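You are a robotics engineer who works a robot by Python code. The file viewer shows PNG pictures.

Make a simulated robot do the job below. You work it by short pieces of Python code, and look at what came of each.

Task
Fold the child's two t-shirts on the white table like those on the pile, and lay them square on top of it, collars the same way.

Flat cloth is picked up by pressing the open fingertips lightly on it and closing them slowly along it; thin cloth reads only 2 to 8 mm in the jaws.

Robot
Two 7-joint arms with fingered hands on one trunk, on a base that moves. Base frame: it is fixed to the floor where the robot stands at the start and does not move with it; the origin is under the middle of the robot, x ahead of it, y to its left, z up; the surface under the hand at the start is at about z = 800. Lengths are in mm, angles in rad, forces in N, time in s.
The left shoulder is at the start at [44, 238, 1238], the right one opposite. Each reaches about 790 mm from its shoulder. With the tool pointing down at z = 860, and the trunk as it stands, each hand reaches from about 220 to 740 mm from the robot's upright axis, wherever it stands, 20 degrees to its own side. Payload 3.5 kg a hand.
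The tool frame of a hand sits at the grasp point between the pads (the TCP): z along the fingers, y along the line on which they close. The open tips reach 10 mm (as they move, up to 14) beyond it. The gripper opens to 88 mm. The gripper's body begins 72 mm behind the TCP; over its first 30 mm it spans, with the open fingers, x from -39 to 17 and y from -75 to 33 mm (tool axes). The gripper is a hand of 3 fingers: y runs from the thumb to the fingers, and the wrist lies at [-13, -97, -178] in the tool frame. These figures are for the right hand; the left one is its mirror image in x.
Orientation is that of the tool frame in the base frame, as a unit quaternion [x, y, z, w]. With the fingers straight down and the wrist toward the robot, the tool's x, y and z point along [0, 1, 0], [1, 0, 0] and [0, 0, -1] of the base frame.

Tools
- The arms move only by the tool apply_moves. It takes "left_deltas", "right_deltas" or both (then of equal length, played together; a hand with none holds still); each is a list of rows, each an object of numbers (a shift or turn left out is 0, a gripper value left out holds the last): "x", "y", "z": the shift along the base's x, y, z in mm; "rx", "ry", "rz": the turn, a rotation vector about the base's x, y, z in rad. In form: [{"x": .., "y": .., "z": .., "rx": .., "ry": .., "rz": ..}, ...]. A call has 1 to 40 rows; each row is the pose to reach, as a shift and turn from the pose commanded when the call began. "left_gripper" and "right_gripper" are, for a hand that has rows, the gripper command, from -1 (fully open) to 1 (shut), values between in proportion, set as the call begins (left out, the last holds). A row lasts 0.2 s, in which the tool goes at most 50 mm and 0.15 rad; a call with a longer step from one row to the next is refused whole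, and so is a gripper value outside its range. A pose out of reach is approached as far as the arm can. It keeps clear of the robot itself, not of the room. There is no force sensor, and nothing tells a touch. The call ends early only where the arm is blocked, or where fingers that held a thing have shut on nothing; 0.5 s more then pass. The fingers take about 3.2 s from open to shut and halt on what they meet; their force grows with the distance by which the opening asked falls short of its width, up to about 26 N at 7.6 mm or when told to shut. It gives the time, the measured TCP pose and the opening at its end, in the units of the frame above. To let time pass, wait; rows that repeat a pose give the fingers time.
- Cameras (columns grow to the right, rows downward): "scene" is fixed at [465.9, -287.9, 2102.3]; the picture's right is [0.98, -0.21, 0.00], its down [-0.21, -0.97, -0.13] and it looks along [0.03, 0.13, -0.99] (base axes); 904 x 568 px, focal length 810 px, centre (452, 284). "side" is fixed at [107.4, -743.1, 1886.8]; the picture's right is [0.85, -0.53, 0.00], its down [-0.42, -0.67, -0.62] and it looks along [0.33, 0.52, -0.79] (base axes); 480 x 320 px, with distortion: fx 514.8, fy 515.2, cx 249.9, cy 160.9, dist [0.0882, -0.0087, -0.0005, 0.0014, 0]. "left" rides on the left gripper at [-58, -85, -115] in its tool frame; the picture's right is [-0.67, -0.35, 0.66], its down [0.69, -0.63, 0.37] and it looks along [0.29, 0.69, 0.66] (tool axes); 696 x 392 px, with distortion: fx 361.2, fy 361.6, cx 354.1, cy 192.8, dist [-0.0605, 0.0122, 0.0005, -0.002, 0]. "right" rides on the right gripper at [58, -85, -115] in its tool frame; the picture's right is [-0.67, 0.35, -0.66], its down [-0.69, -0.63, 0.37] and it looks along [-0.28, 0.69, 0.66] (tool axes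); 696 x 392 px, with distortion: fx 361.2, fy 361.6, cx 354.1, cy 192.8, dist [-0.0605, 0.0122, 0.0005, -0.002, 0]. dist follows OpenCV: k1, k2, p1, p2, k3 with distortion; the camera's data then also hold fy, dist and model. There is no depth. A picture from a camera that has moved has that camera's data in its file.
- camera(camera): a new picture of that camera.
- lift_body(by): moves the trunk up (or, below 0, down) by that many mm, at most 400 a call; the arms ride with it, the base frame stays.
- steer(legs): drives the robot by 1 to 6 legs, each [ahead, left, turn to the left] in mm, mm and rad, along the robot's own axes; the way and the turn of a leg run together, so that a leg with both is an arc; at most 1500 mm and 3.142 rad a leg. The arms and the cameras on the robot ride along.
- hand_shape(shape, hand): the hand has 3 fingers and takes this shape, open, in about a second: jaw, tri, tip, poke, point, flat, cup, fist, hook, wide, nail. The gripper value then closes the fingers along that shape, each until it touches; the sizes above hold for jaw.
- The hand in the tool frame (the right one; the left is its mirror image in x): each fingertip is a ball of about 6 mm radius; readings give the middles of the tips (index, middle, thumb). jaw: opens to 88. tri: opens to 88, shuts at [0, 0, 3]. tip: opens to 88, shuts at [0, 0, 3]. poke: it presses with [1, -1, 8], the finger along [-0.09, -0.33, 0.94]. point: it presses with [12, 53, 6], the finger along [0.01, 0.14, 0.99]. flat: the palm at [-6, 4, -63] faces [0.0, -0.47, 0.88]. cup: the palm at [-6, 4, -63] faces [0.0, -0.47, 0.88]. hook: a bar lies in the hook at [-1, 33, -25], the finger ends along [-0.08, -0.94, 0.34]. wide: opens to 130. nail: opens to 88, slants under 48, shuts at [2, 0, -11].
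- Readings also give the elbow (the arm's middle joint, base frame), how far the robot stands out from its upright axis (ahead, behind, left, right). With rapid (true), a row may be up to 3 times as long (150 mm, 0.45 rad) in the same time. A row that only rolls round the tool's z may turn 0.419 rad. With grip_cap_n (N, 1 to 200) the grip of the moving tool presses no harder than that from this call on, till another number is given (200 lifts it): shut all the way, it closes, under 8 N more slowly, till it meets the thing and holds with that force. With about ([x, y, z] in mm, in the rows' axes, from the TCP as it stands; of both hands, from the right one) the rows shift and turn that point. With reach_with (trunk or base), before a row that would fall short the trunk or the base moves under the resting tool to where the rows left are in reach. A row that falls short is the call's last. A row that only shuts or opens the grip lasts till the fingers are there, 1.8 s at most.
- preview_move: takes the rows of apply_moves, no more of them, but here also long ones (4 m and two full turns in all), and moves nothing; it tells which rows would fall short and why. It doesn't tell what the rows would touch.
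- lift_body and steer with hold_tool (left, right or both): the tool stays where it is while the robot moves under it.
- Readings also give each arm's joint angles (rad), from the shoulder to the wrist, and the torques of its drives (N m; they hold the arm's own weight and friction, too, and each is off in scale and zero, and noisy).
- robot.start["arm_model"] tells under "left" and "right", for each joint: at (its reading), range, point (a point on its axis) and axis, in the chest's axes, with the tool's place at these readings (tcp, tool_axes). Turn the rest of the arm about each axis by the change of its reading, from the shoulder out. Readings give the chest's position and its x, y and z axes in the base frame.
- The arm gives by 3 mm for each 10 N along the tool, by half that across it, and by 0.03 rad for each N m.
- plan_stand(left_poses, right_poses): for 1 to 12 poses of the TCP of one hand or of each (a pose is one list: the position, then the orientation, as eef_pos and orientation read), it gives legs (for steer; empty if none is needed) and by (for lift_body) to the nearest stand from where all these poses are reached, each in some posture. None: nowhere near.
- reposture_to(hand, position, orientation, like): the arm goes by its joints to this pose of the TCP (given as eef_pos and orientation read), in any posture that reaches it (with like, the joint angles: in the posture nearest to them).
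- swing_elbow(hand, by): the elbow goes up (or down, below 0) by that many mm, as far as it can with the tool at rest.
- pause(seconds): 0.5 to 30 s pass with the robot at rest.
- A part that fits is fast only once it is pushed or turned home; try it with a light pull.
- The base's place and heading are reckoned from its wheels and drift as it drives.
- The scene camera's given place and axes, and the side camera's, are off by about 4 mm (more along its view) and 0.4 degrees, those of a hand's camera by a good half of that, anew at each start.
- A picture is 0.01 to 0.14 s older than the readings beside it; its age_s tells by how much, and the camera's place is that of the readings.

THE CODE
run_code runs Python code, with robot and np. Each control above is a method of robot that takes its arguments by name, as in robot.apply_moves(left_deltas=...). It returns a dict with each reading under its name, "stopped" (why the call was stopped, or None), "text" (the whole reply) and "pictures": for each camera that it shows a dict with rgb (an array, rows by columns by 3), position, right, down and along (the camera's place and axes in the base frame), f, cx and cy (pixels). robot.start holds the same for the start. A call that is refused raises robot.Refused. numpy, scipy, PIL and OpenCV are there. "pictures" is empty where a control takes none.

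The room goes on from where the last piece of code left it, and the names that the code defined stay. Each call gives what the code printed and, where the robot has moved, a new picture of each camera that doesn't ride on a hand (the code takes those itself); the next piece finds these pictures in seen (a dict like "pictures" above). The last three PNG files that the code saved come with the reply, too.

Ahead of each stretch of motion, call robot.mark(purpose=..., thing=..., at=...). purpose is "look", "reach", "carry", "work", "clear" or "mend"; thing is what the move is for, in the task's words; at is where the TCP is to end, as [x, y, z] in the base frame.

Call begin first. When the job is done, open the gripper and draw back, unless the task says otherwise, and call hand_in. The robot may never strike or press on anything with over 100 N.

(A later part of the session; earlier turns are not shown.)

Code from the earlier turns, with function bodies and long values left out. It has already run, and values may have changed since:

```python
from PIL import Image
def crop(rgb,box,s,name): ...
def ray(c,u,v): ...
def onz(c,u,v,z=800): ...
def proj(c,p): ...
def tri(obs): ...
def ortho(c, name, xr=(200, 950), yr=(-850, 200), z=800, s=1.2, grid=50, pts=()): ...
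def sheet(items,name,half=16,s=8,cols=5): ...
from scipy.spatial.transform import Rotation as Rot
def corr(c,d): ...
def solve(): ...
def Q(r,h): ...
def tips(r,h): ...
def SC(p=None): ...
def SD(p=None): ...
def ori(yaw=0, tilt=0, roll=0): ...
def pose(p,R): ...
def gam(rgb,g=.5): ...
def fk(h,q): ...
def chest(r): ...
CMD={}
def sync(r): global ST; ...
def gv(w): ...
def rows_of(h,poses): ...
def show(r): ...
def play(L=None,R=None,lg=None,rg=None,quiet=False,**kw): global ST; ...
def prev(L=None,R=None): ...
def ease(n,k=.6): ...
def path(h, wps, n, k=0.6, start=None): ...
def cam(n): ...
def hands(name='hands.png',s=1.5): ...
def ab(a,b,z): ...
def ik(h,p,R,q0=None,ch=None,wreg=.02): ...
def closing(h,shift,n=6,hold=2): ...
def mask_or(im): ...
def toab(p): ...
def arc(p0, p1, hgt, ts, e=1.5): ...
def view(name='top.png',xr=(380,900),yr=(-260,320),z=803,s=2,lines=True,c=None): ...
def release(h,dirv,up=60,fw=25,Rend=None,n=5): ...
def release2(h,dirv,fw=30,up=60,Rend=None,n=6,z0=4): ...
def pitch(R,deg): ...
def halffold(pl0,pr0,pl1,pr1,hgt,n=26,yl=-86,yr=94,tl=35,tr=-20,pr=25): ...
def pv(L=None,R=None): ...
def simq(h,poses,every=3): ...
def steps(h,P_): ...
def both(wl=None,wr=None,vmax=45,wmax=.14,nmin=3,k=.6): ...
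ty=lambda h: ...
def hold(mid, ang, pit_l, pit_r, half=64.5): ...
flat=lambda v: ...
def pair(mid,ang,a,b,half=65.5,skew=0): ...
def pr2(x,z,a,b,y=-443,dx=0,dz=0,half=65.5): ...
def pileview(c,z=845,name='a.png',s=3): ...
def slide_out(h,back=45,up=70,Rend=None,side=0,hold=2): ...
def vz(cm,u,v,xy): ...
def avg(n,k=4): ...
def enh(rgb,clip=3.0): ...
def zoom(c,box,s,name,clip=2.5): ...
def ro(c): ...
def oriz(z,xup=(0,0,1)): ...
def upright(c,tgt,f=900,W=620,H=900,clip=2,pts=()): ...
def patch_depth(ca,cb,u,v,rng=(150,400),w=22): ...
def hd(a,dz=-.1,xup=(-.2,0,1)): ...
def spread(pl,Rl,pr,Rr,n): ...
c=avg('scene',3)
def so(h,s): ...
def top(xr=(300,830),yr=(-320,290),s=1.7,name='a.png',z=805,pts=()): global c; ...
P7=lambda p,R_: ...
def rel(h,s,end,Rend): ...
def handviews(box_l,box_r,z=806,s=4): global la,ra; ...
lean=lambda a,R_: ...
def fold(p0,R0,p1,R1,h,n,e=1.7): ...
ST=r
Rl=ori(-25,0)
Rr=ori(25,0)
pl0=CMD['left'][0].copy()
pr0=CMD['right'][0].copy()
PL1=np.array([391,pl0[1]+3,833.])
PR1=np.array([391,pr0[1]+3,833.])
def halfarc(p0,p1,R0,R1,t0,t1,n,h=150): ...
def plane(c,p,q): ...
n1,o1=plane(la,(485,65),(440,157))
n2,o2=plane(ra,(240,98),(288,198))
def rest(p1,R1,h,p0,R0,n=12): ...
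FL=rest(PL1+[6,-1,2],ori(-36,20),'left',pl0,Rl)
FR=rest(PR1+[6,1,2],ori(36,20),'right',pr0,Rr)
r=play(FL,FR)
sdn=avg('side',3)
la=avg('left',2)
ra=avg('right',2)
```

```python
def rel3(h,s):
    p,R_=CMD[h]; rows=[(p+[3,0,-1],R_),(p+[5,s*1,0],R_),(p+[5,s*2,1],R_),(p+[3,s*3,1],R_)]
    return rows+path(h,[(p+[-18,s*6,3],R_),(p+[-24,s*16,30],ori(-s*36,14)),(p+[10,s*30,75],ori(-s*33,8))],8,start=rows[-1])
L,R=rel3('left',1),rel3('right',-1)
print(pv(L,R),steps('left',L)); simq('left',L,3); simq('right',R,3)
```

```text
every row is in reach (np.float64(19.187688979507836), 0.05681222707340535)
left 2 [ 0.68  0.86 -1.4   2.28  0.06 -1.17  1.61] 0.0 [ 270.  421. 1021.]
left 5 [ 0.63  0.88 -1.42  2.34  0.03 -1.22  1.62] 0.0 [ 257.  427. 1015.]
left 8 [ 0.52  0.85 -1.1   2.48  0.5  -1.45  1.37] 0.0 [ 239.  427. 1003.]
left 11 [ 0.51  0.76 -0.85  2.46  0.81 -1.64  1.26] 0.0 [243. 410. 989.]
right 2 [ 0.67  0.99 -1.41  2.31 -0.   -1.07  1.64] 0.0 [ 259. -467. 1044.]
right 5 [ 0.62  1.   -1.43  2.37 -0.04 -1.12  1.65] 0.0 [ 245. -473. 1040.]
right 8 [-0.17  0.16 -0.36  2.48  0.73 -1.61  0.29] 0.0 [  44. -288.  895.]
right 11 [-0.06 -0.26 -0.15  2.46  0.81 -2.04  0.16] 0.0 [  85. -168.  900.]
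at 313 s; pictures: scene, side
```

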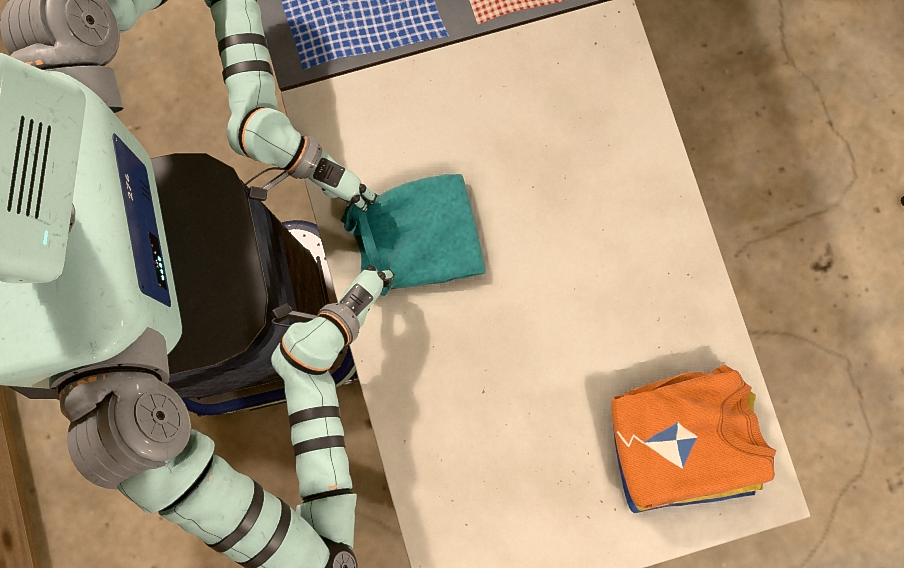

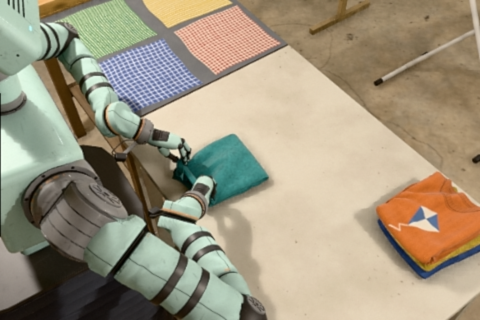

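```python
def rel3(h,s):
    p,R_=CMD[h]; rows=[(p+[3,0,-1],R_),(p+[5,s*1,0],R_),(p+[5,s*2,1],R_),(p+[3,s*3,1],R_)]
    return rows+path(h,[(p+[-18,s*6,3],R_),(p+[-21,s*10,20],ori(-s*36,24)),(p+[12,s*22,52],ori(-s*35,24)),(p+[125,s*20,72],ori(-s*28,8))],13,k=.8,start=rows[-1])
L,R=rel3('left',1),rel3('right',-1)
print(pv(L,R),steps('left',L)); simq('left',L,3); simq('right',R,3)
q4=[]
for h,P_ in (('left',L),('right',R)):
    q=np.array(ST[h+'_joint angles'])
    for p_,R_ in P_: q,e,_=ik(h,p_,R_,q0=q); q4.append(q[3])
print(max(q4))
if max(q4)<2.47:
    robot.mark(purpose='clear',thing='teal t-shirt',at=R[-1][0].tolist())
    r=play(L,R,lg=gv(34),rg=gv(34))
    top(xr=(300,680),yr=(-190,150),s=2.6,z=820); sdn=avg('side',3); zoom(sdn,(140,110,310,230),5,'b.png')
```

```text
every row is in reach (np.float64(23.47625437594712), 0.06070392593732053)
left 2 [ 0.68  0.86 -1.4   2.28  0.06 -1.17  1.61] 0.0 [ 270.  421. 1021.]
left 5 [ 0.64  0.87 -1.42  2.33  0.03 -1.22  1.62] 0.0 [ 258.  426. 1016.]
left 8 [ 0.65  0.96 -1.37  2.43  0.02 -1.21  1.64] 0.0 [ 256.  444. 1035.]
left 11 [ 0.87  0.96 -1.3   2.35  0.42 -1.25  1.61] 0.0 [ 303.  432. 1075.]
left 14 [ 1.05  0.92 -1.28  2.16  0.74 -1.24  1.54] 0.0 [ 340.  409. 1105.]
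left 16 [ 1.1   0.89 -1.28  2.09  0.82 -1.23  1.5 ] 0.0 [ 350.  400. 1113.]
right 2 [ 0.67  0.99 -1.41  2.31 -0.   -1.07  1.64] 0.0 [ 259. -467. 1044.]
right 5 [ 0.62  1.   -1.43  2.36 -0.04 -1.11  1.64] 0.0 [ 247. -472. 1040.]
right 8 [ 0.63  1.1  -1.38  2.46 -0.06 -1.1   1.67] 0.0 [ 241. -490. 1064.]
right 11 [ 0.88  1.1  -1.34  2.38  0.35 -1.13  1.63] 0.0 [ 289. -477. 1103.]
right 14 [ 1.09  1.04 -1.35  2.2   0.7  -1.12  1.54] 0.0 [ 329. -453. 1132.]
right 16 [ 1.14  1.02 -1.36  2.12  0.79 -1.1   1.5 ] 0.0 [ 339. -444. 1139.]
2.4574861234119396
t 317.8 stopped None
  left [522.2, 57.3, 907.7] err [ 0.2 -0.   0.7] rot 0.009 w 34.6 elbow [349.0, 402.0, 1113.0] tipz [909.1 908.1 902.7]
  right [522.6, -110.0, 908.3] err [ 0.6 -0.7  1.3] rot 0.006 w 34.8 elbow [338.0, -446.1, 1137.0] tipz [908.4 908.7 903.3]
at 318 s; pictures: scene, side, a.png, b.png
```

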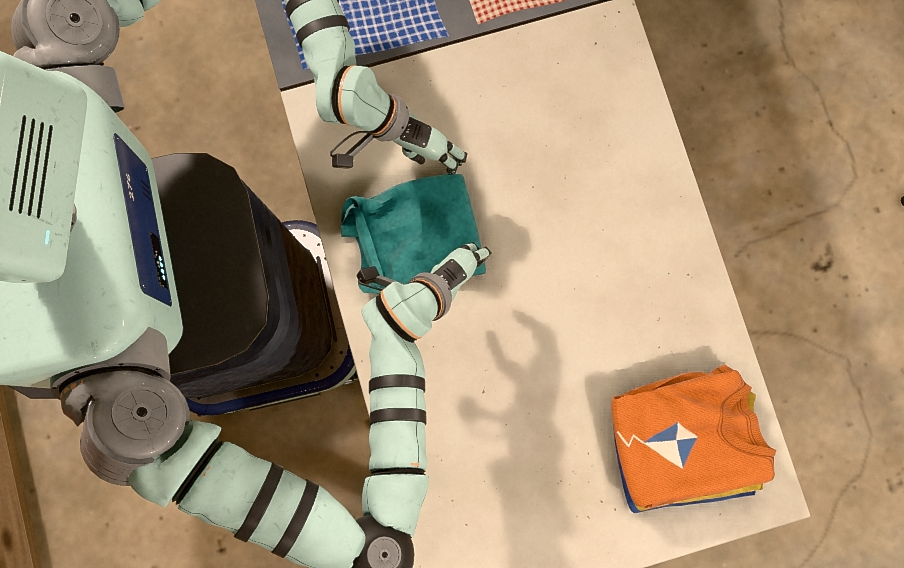

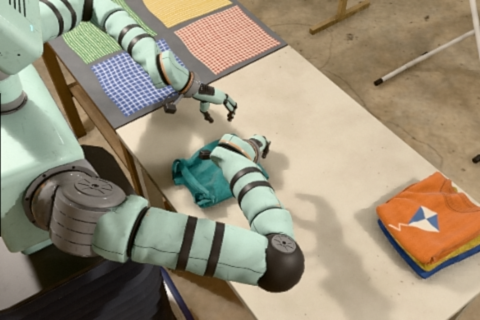

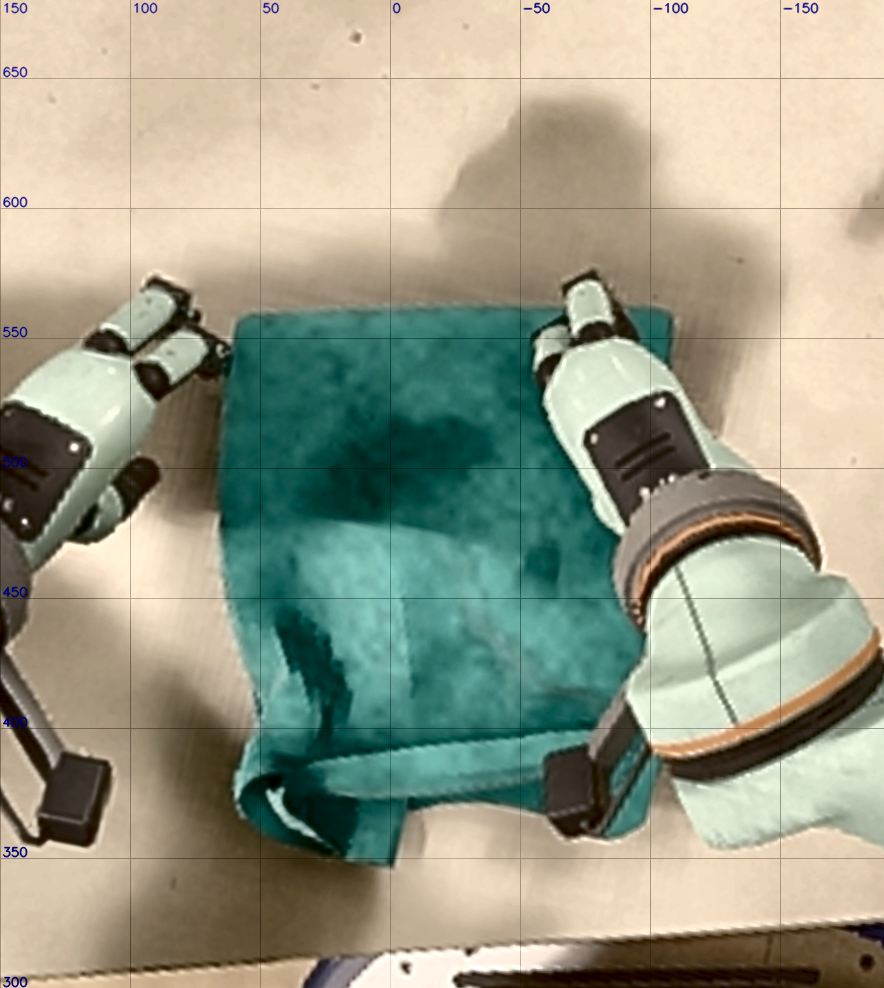

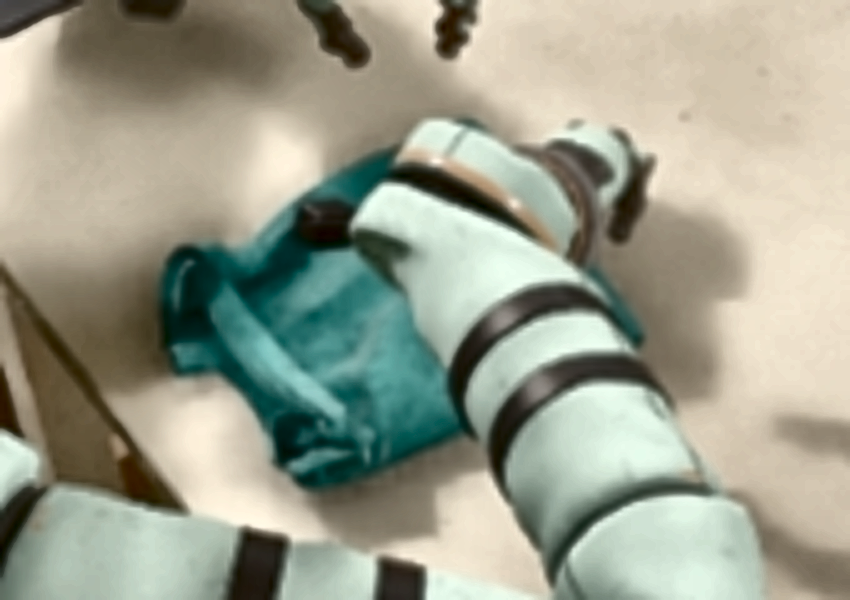

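```python
c=avg('scene',5); sdn=avg('side',5)
a=ortho(c,None,xr=(660,980),yr=(-570,-290),z=868,s=2.2,grid=25); b=ortho(c,None,xr=(660,980),yr=(-570,-290),z=822,s=2.2,grid=25)
Image.fromarray(gam(np.hstack([a,b]),.85)).save('a.png')
zoom(sdn,(360,155,480,295),7,'b.png',clip=1.2)
zoom(c,(325,165,435,305),7,'c.png')
```

```text
at 318 s; pictures: a.png, b.png, c.png
```

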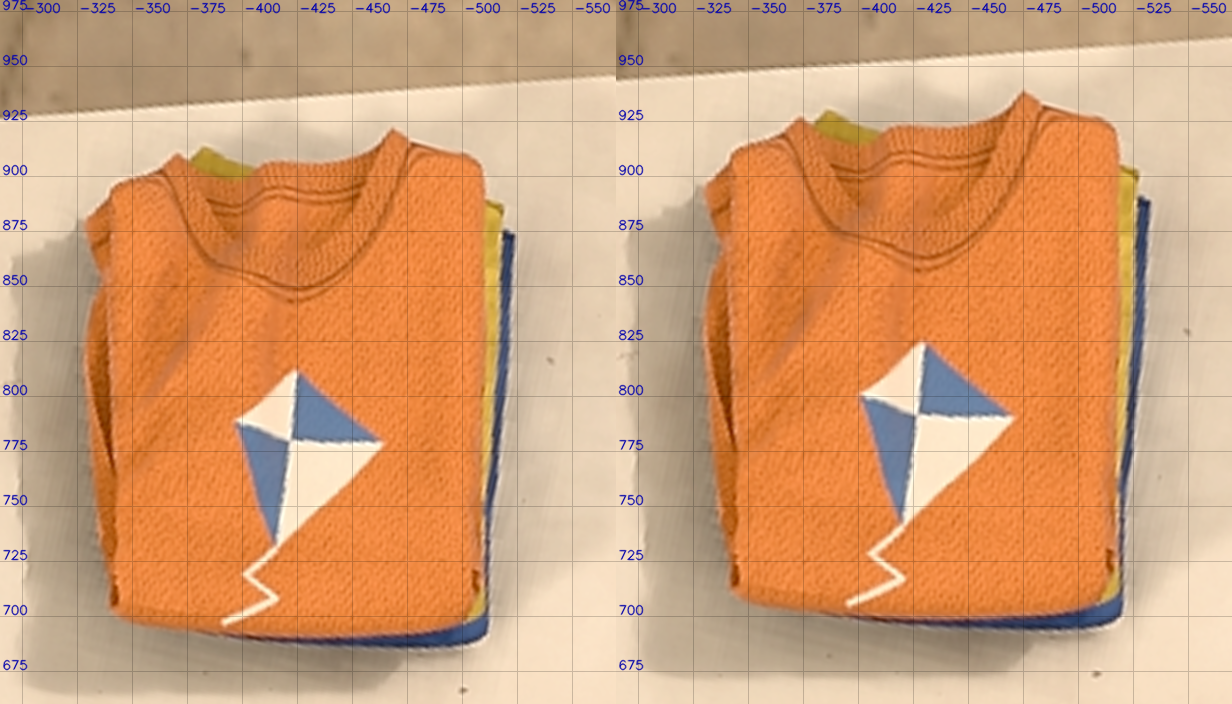

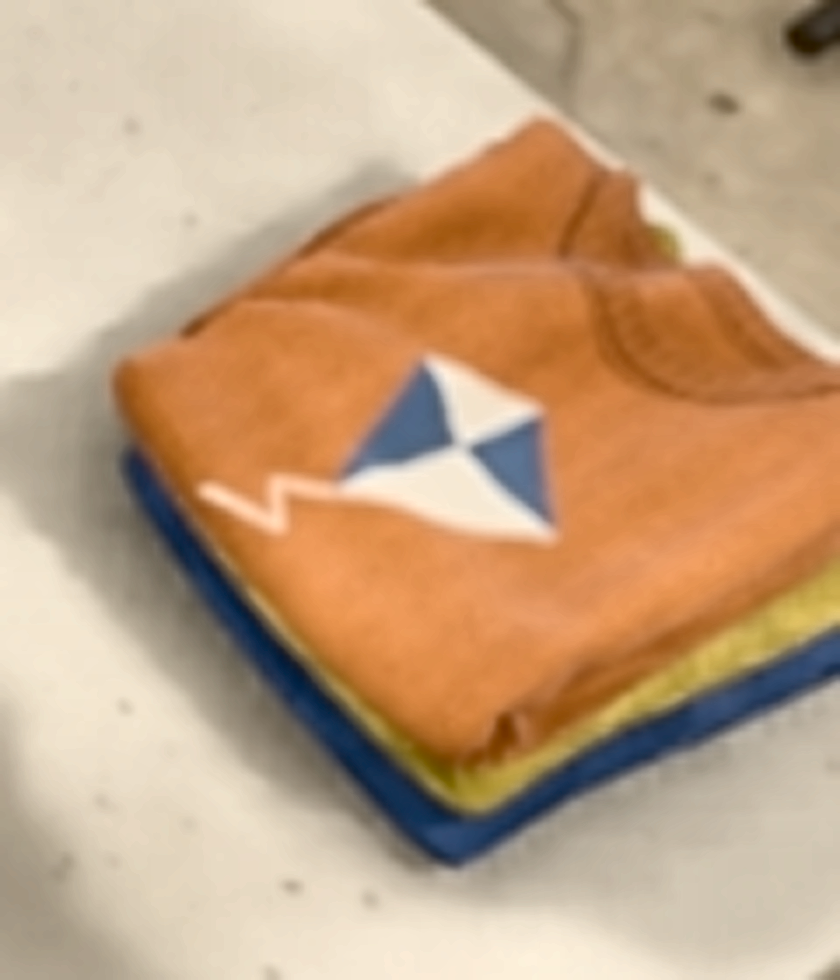

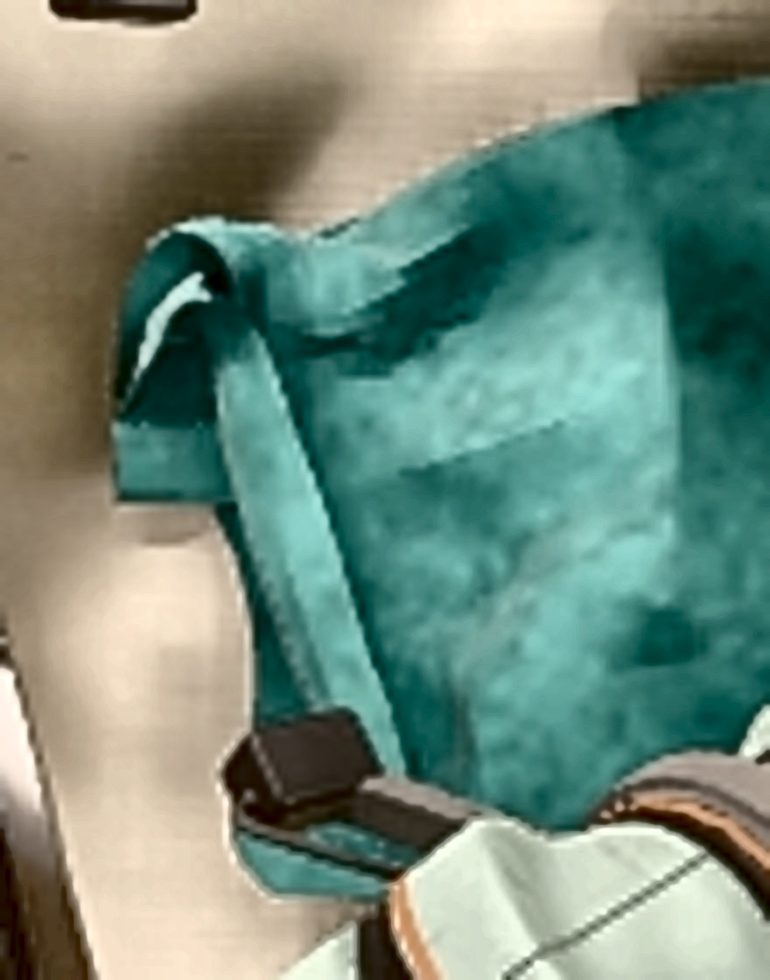

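```python
Gl=np.array([546,29,809.]); Gr=np.array([549,-85,809.]); Rl=ori(-22,0); Rr=ori(22,0)
robot.mark(purpose='reach',thing='folded teal t-shirt',at=Gr.tolist())
L,R=both([(Gl+[-2,4,62],Rl),(Gl+[0,0,42],Rl)],[(Gr+[-2,-4,62],Rr),(Gr+[0,0,42],Rr)],vmax=22)
r=play(L,R,lg=gv(46),rg=gv(46))
handviews(((470,630),(-40,100)),((470,630),(-150,-10)),z=815)
Image.fromarray(np.vstack([enh(gam(la['rgb'],.75),2),enh(gam(ra['rgb'],.75),2)])).save('c.png')
```

```text
t 319.1 stopped None
  left [546.5, 29.3, 851.8] err [0.5 0.3 0.8] rot 0.002 w 44.5 elbow [373.0, 346.0, 1087.0] tipz [848.4 849.  850. ]
  right [549.8, -84.7, 852.5] err [0.8 0.3 1.5] rot 0.004 w 45.0 elbow [369.0, -393.0, 1111.0] tipz [849.7 848.7 850.9]
at 319 s; pictures: scene, side, a.png, c.png
```

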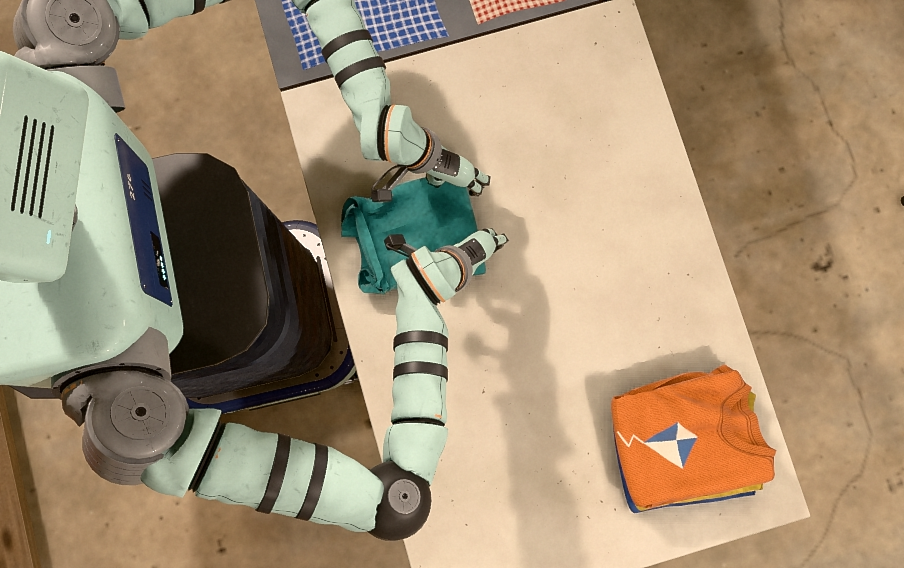

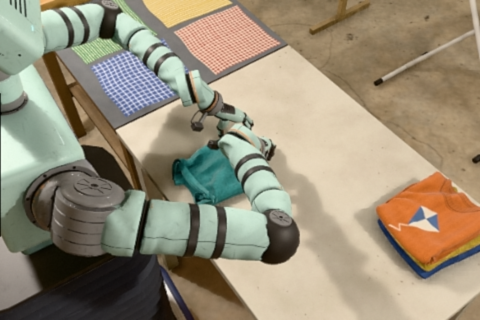

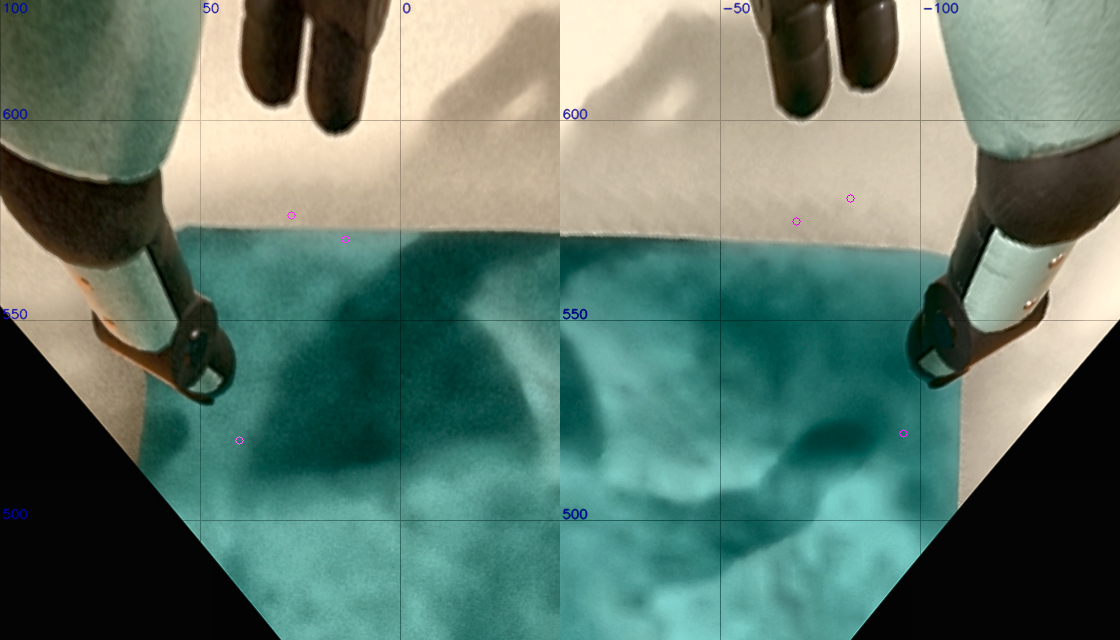

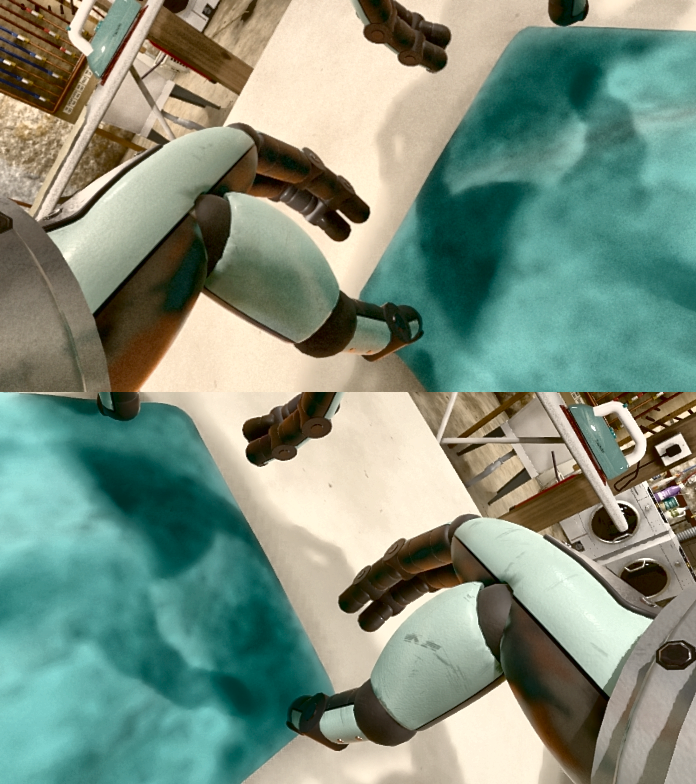

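```python
Gl=np.array([551,31,809.5]); Gr=np.array([552,-85,809.5])
L,R=both([(Gl+[0,0,26],Rl),(Gl,Rl)],[(Gr+[0,0,26],Rr),(Gr,Rr)],vmax=14); r=play(L,R,quiet=True)
r=play(closing('left',-ty('left')*16,n=6,hold=3),closing('right',-ty('right')*16,n=6,hold=3),lg=1,rg=1)
pl0=CMD['left'][0].copy(); pr0=CMD['right'][0].copy(); print(pl0,pr0)
robot.mark(purpose='carry',thing='folded teal t-shirt',at=[722,-497,900])
L,R=both([(pl0+[-8,0,45],ori(-22,4))],[(pr0+[-8,0,45],ori(22,4))],vmax=16)
r=play(L,R)
la=avg('left',2); ra=avg('right',2)
Image.fromarray(np.vstack([enh(gam(la['rgb'],.75),2),enh(gam(ra['rgb'],.75),2)])).resize((1044,1176),Image.BICUBIC).save('c.png')
sdn=avg('side',3); zoom(sdn,(140,90,310,230),5,'b.png')
```

```text
t 322.7 stopped None
  left [536.2, 36.2, 814.9] err [ 0.  -0.8  5.4] rot 0.002 w 8.1 elbow [363.0, 348.0, 1067.0] tipz [812.4 811.2 812.3]
  right [537.4, -90.6, 814.7] err [0.2 0.4 5.2] rot 0.004 w 6.5 elbow [358.0, -395.0, 1085.0] tipz [811.4 810.1 813.1]
[536.16505833  36.99370549 809.5       ] [537.16505833 -90.99370549 809.5       ]
t 324.0 stopped None
  left [528.2, 36.2, 855.3] err [ 0.  -0.8  0.8] rot 0.008 w 0.0 elbow [359.0, 364.0, 1077.0] tipz [851.7 851.2 853.3]
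  right [529.6, -91.1, 855.9] err [ 0.4 -0.1  1.4] rot 0.008 w 3.1 elbow [354.0, -411.0, 1102.0] tipz [853.5 850.7 853.9]
at 324 s; pictures: scene, side, c.png, b.png
```

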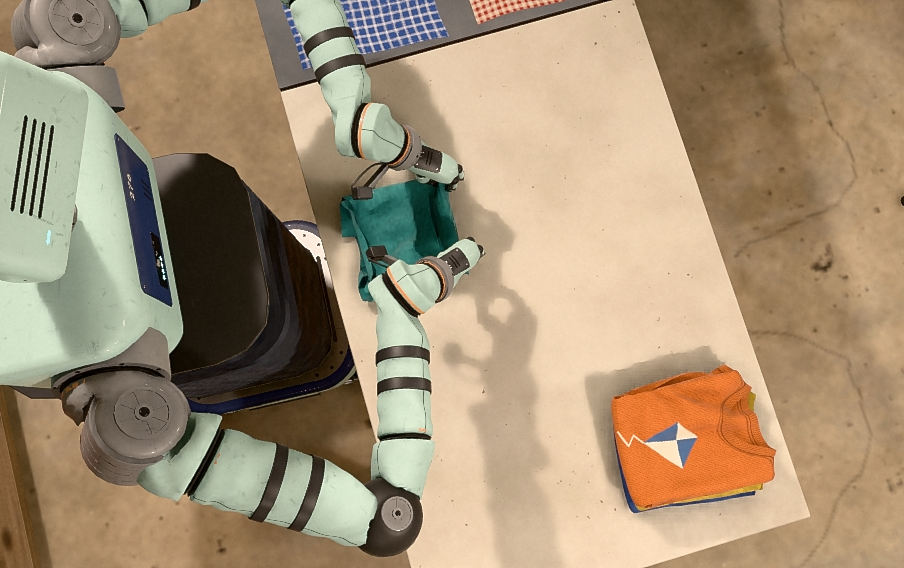

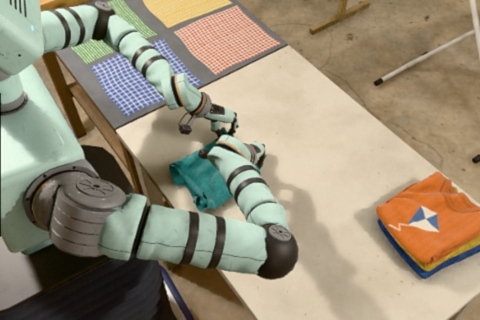

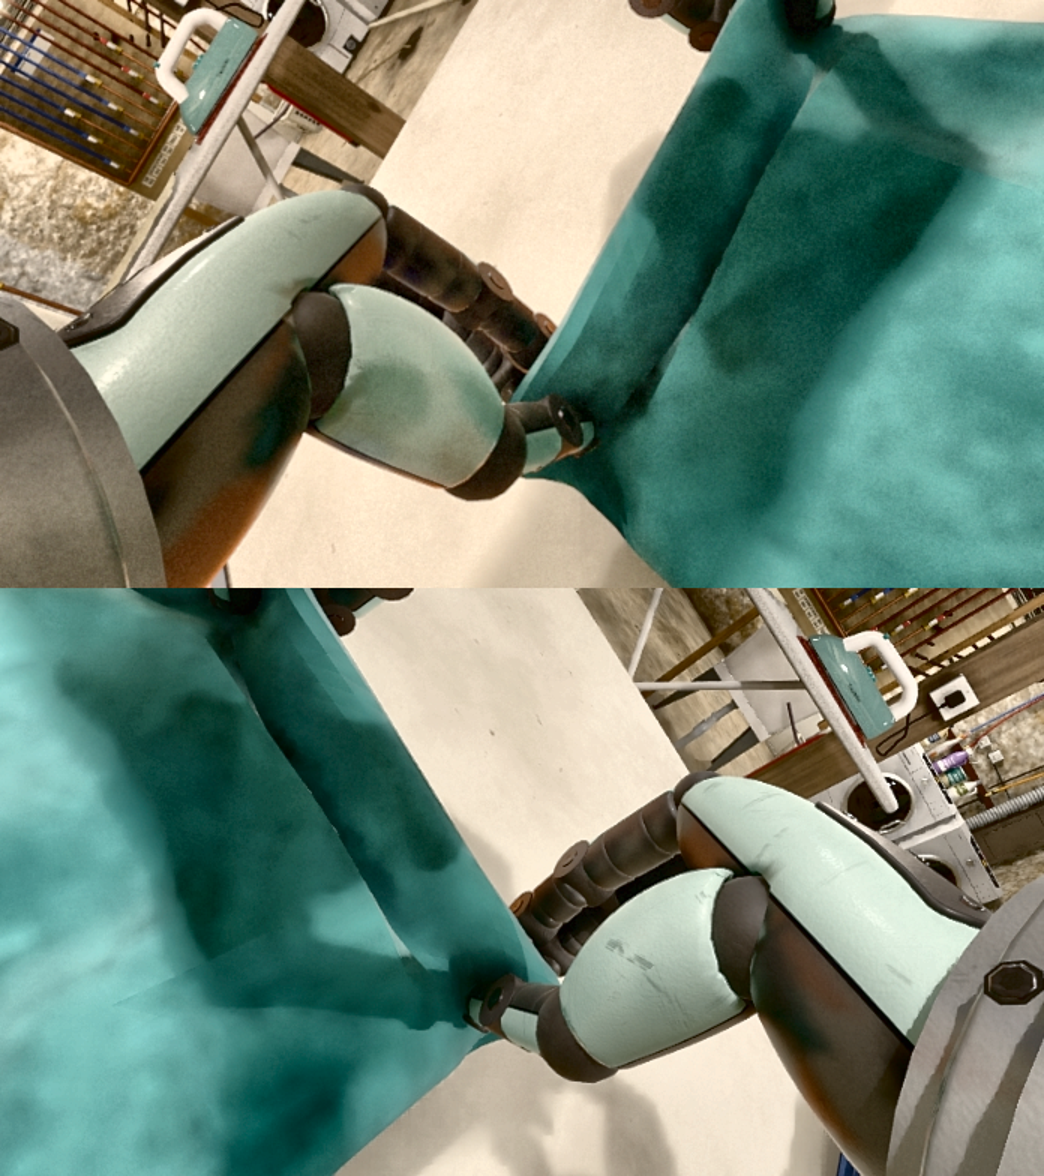

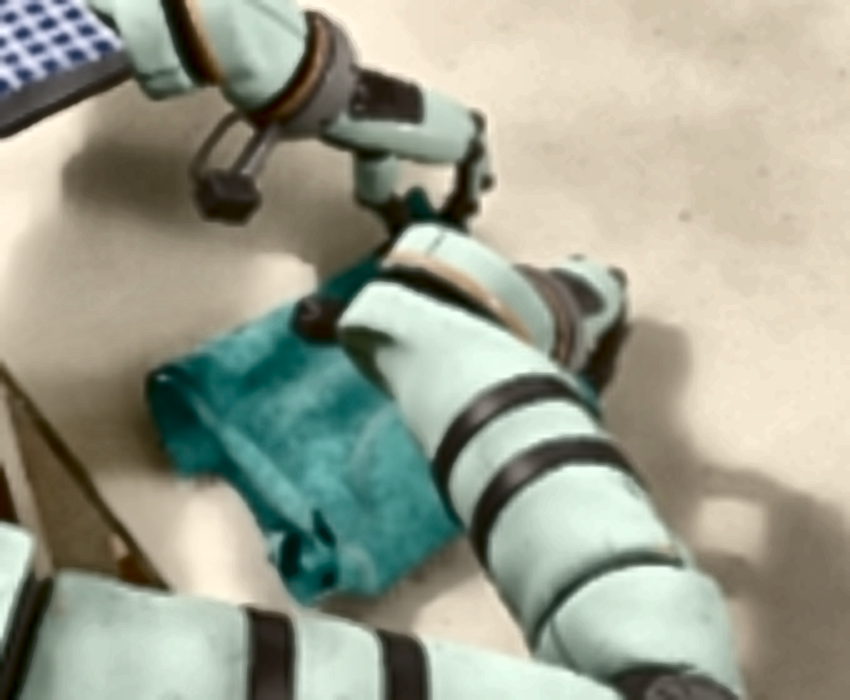

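```python
show(ST)
def pp(x,z,t,yc=-27,yaw=22,hw=64): return (np.array([x,yc+hw,z*1.]),ori(-yaw,t)),(np.array([x,yc-hw,z*1.]),ori(yaw,t))
W=[pp(510,925,8),pp(520,1010,16),pp(610,1110,32)]
L,R=both([w[0] for w in W],[w[1] for w in W],vmax=30)
print(pv(L,R),len(L)); simq('left',L,5); simq('right',R,5)
r=play(L,R)
robot.pause(seconds=0.6)
la=avg('left',2); ra=avg('right',2)
Image.fromarray(np.vstack([enh(gam(la['rgb'],.75),2),enh(gam(ra['rgb'],.75),2)])).resize((1044,1176),Image.BICUBIC).save('c.png')
sdn=avg('side',3); zoom(sdn,(190,20,360,170),5,'b.png'); c=avg('scene',3); zoom(c,(430,100,600,280),5,'a.png')
```

```text
t 324.0 stopped None
  left [528.2, 36.2, 855.3] err [ 0.  -0.8  0.8] rot 0.008 w 0.0 elbow [359.0, 364.0, 1077.0] tipz [851.7 851.2 853.3]
  right [529.6, -91.1, 855.9] err [ 0.4 -0.1  1.4] rot 0.008 w 3.1 elbow [354.0, -411.0, 1102.0] tipz [853.5 850.7 853.9]
every row is in reach 14
left 4 [ 1.14  0.83 -1.23  2.18  0.91 -1.52  1.73] 0.0 [ 366.  381. 1113.]
left 9 [ 1.27  0.92 -1.07  2.23  0.92 -1.5   1.71] 0.0 [ 371.  393. 1163.]
left 13 [ 1.31  0.92 -1.03  2.07  0.81 -1.31  1.59] 0.0 [ 374.  389. 1174.]
right 4 [ 1.18  0.97 -1.3   2.23  0.87 -1.39  1.72] 0.0 [ 353. -431. 1141.]
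right 9 [ 1.31  1.08 -1.15  2.28  0.89 -1.35  1.71] 0.0 [ 349. -444. 1192.]
right 13 [ 1.35  1.07 -1.1   2.12  0.79 -1.18  1.6 ] 0.0 [ 354. -439. 1199.]
t 327.3 stopped None
  left [609.9, 37.2, 1110.7] err [-0.1  0.2  0.7] rot 0.005 w 0.0 elbow [373.0, 390.0, 1175.0] tipz [1109.6 1107.2 1103.1]
  right [610.7, -91.2, 1111.5] err [ 0.7 -0.2  1.5] rot 0.005 w 0.5 elbow [353.0, -440.0, 1201.0] tipz [1111.9 1110.2 1105.8]
at 329 s; pictures: scene, side, c.png, b.png, a.png
```

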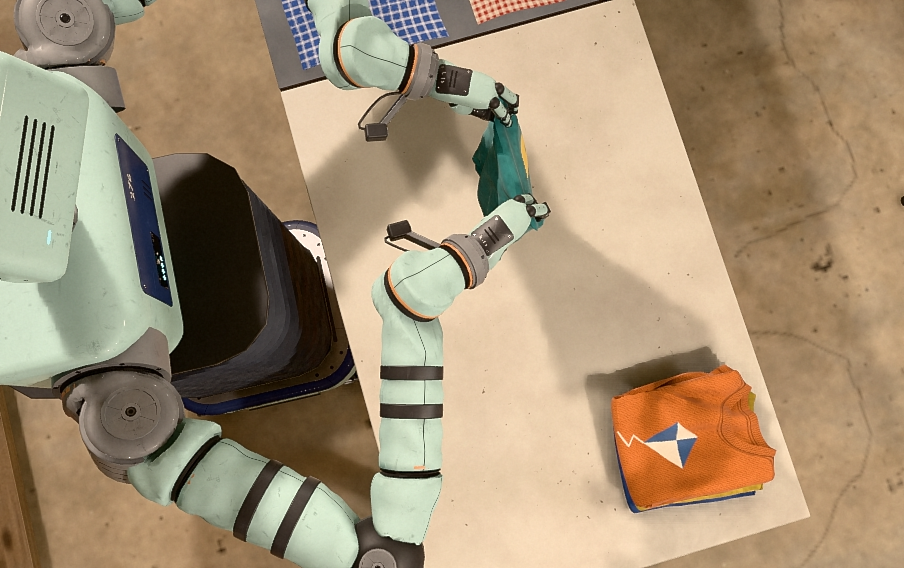

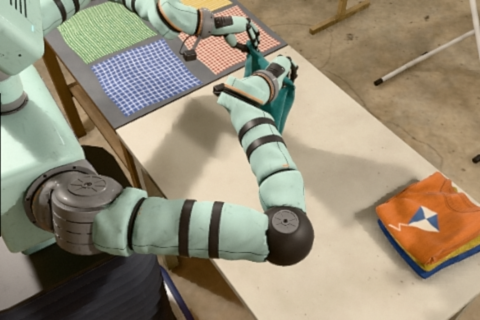

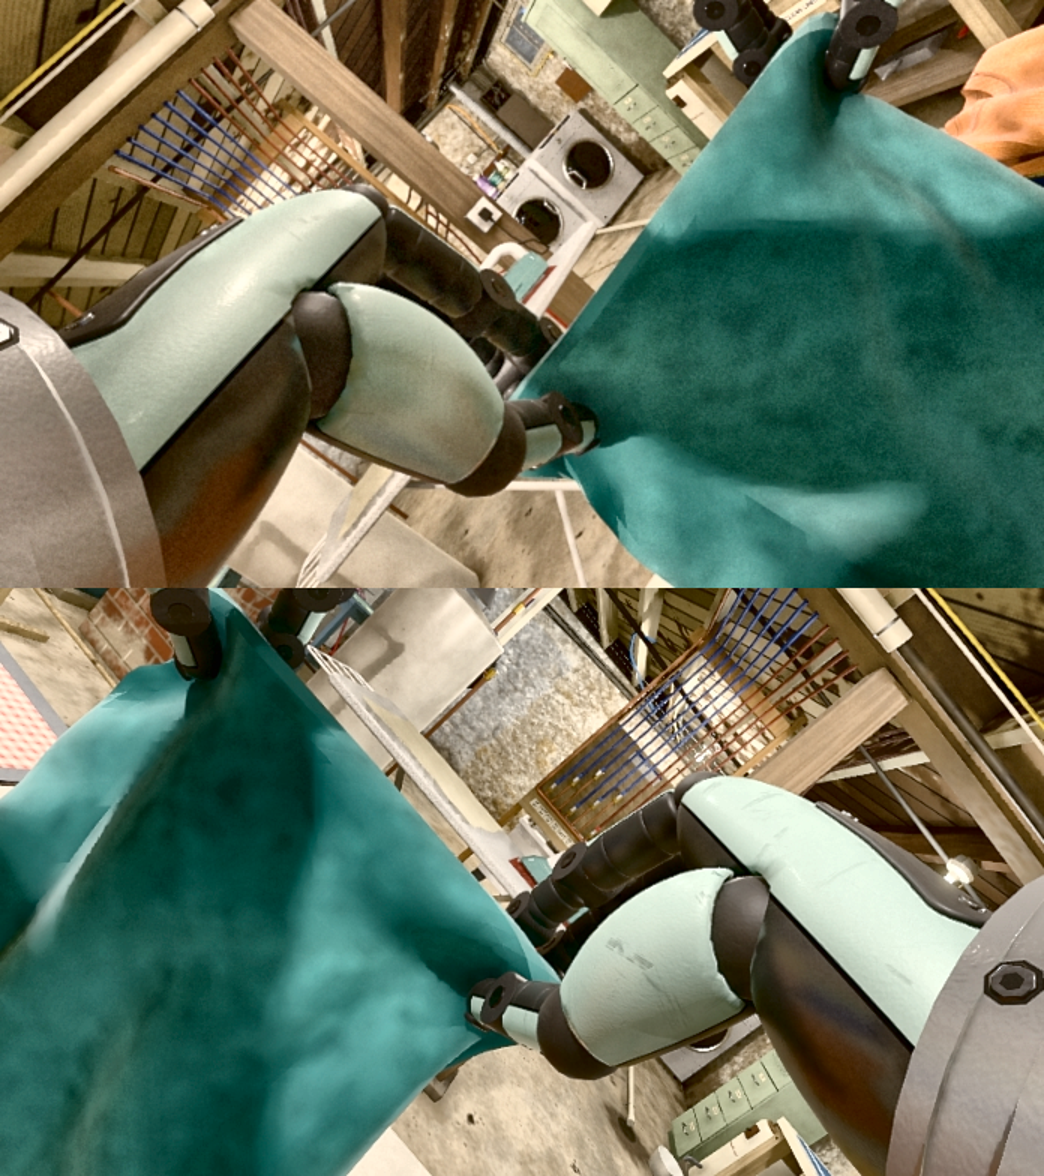

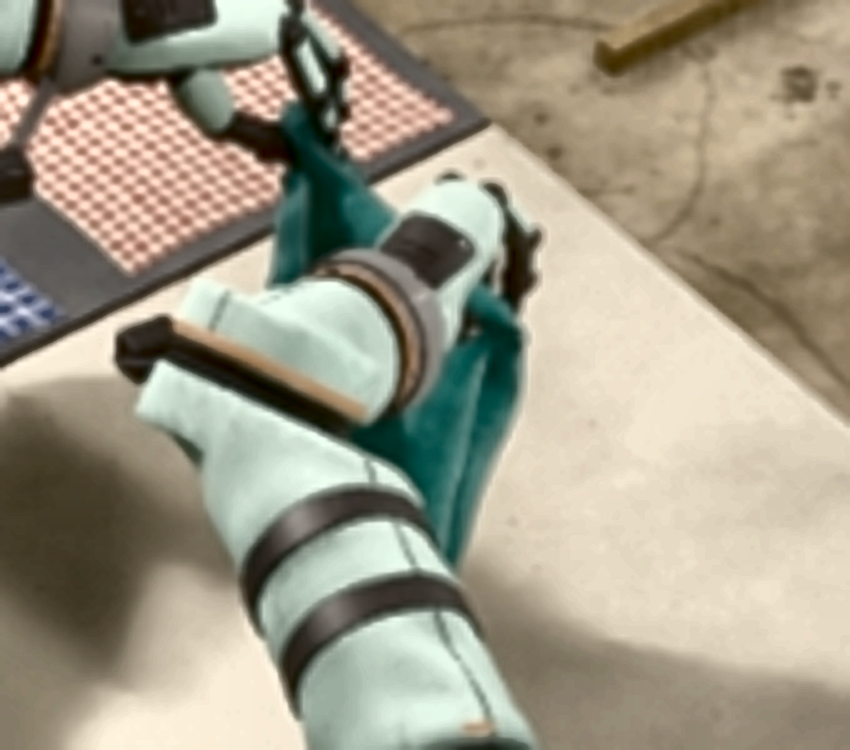

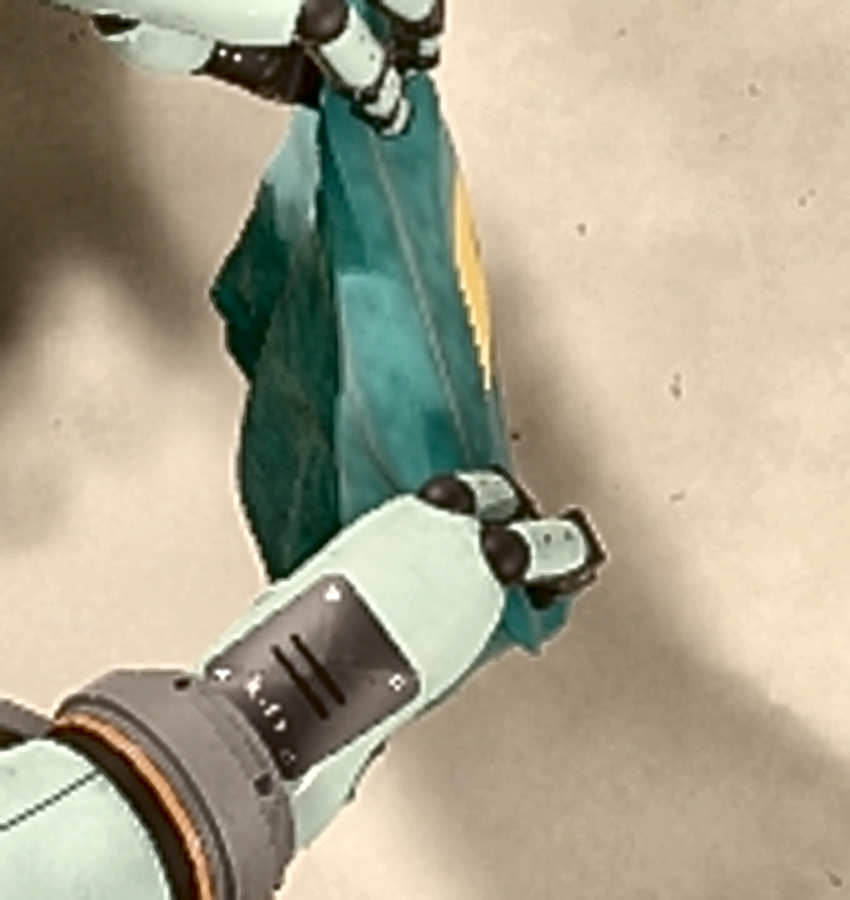

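```python
bx,by,bh=ST['robot x, y, heading']; print(bx,by,bh)
d=Rot.from_euler('z',-bh).apply([86-bx,-436-by,0])
r=robot.steer(legs=[[float(d[0]),float(d[1]),-bh]]); sync(r); show(r); print(r['robot x, y, heading'])
if not r['stopped']:
    r=robot.lift_body(by=-150,hold_tool='both'); sync(r); show(r); print(r['chest position'])
c=avg('scene',3); zoom(c,(470,330,800,568),3,'a.png'); sdn=avg('side',3); zoom(sdn,(280,90,480,310),4,'b.png')
```

```text
63.6 -10.1 0.002
t 332.1 stopped None
  left [634.2, -395.2, 1110.5] err [0. 0. 0.] rot 0.0 w 0.0 elbow [399.0, -39.0, 1175.0] tipz [1109.3 1107.  1102.9]
  right [633.8, -523.1, 1111.0] err [0. 0. 0.] rot 0.0 w 0.5 elbow [374.0, -869.0, 1200.0] tipz [1111.4 1109.7 1105.2]
[86.2, -437.6, -0.005]
t 335.1 stopped None
  left [633.8, -394.2, 1111.9] err [0. 0. 0.] rot 0.0 w 0.0 elbow [458.0, -48.0, 1107.0] tipz [1110.8 1108.4 1104.3]
  right [632.9, -521.7, 1112.3] err [0. 0. 0.] rot 0.0 w 0.5 elbow [420.0, -867.0, 1125.0] tipz [1112.7 1111.  1106.5]
[148.4, -438.0, 1029.9]
at 336 s; pictures: scene, side, a.png, b.png
```

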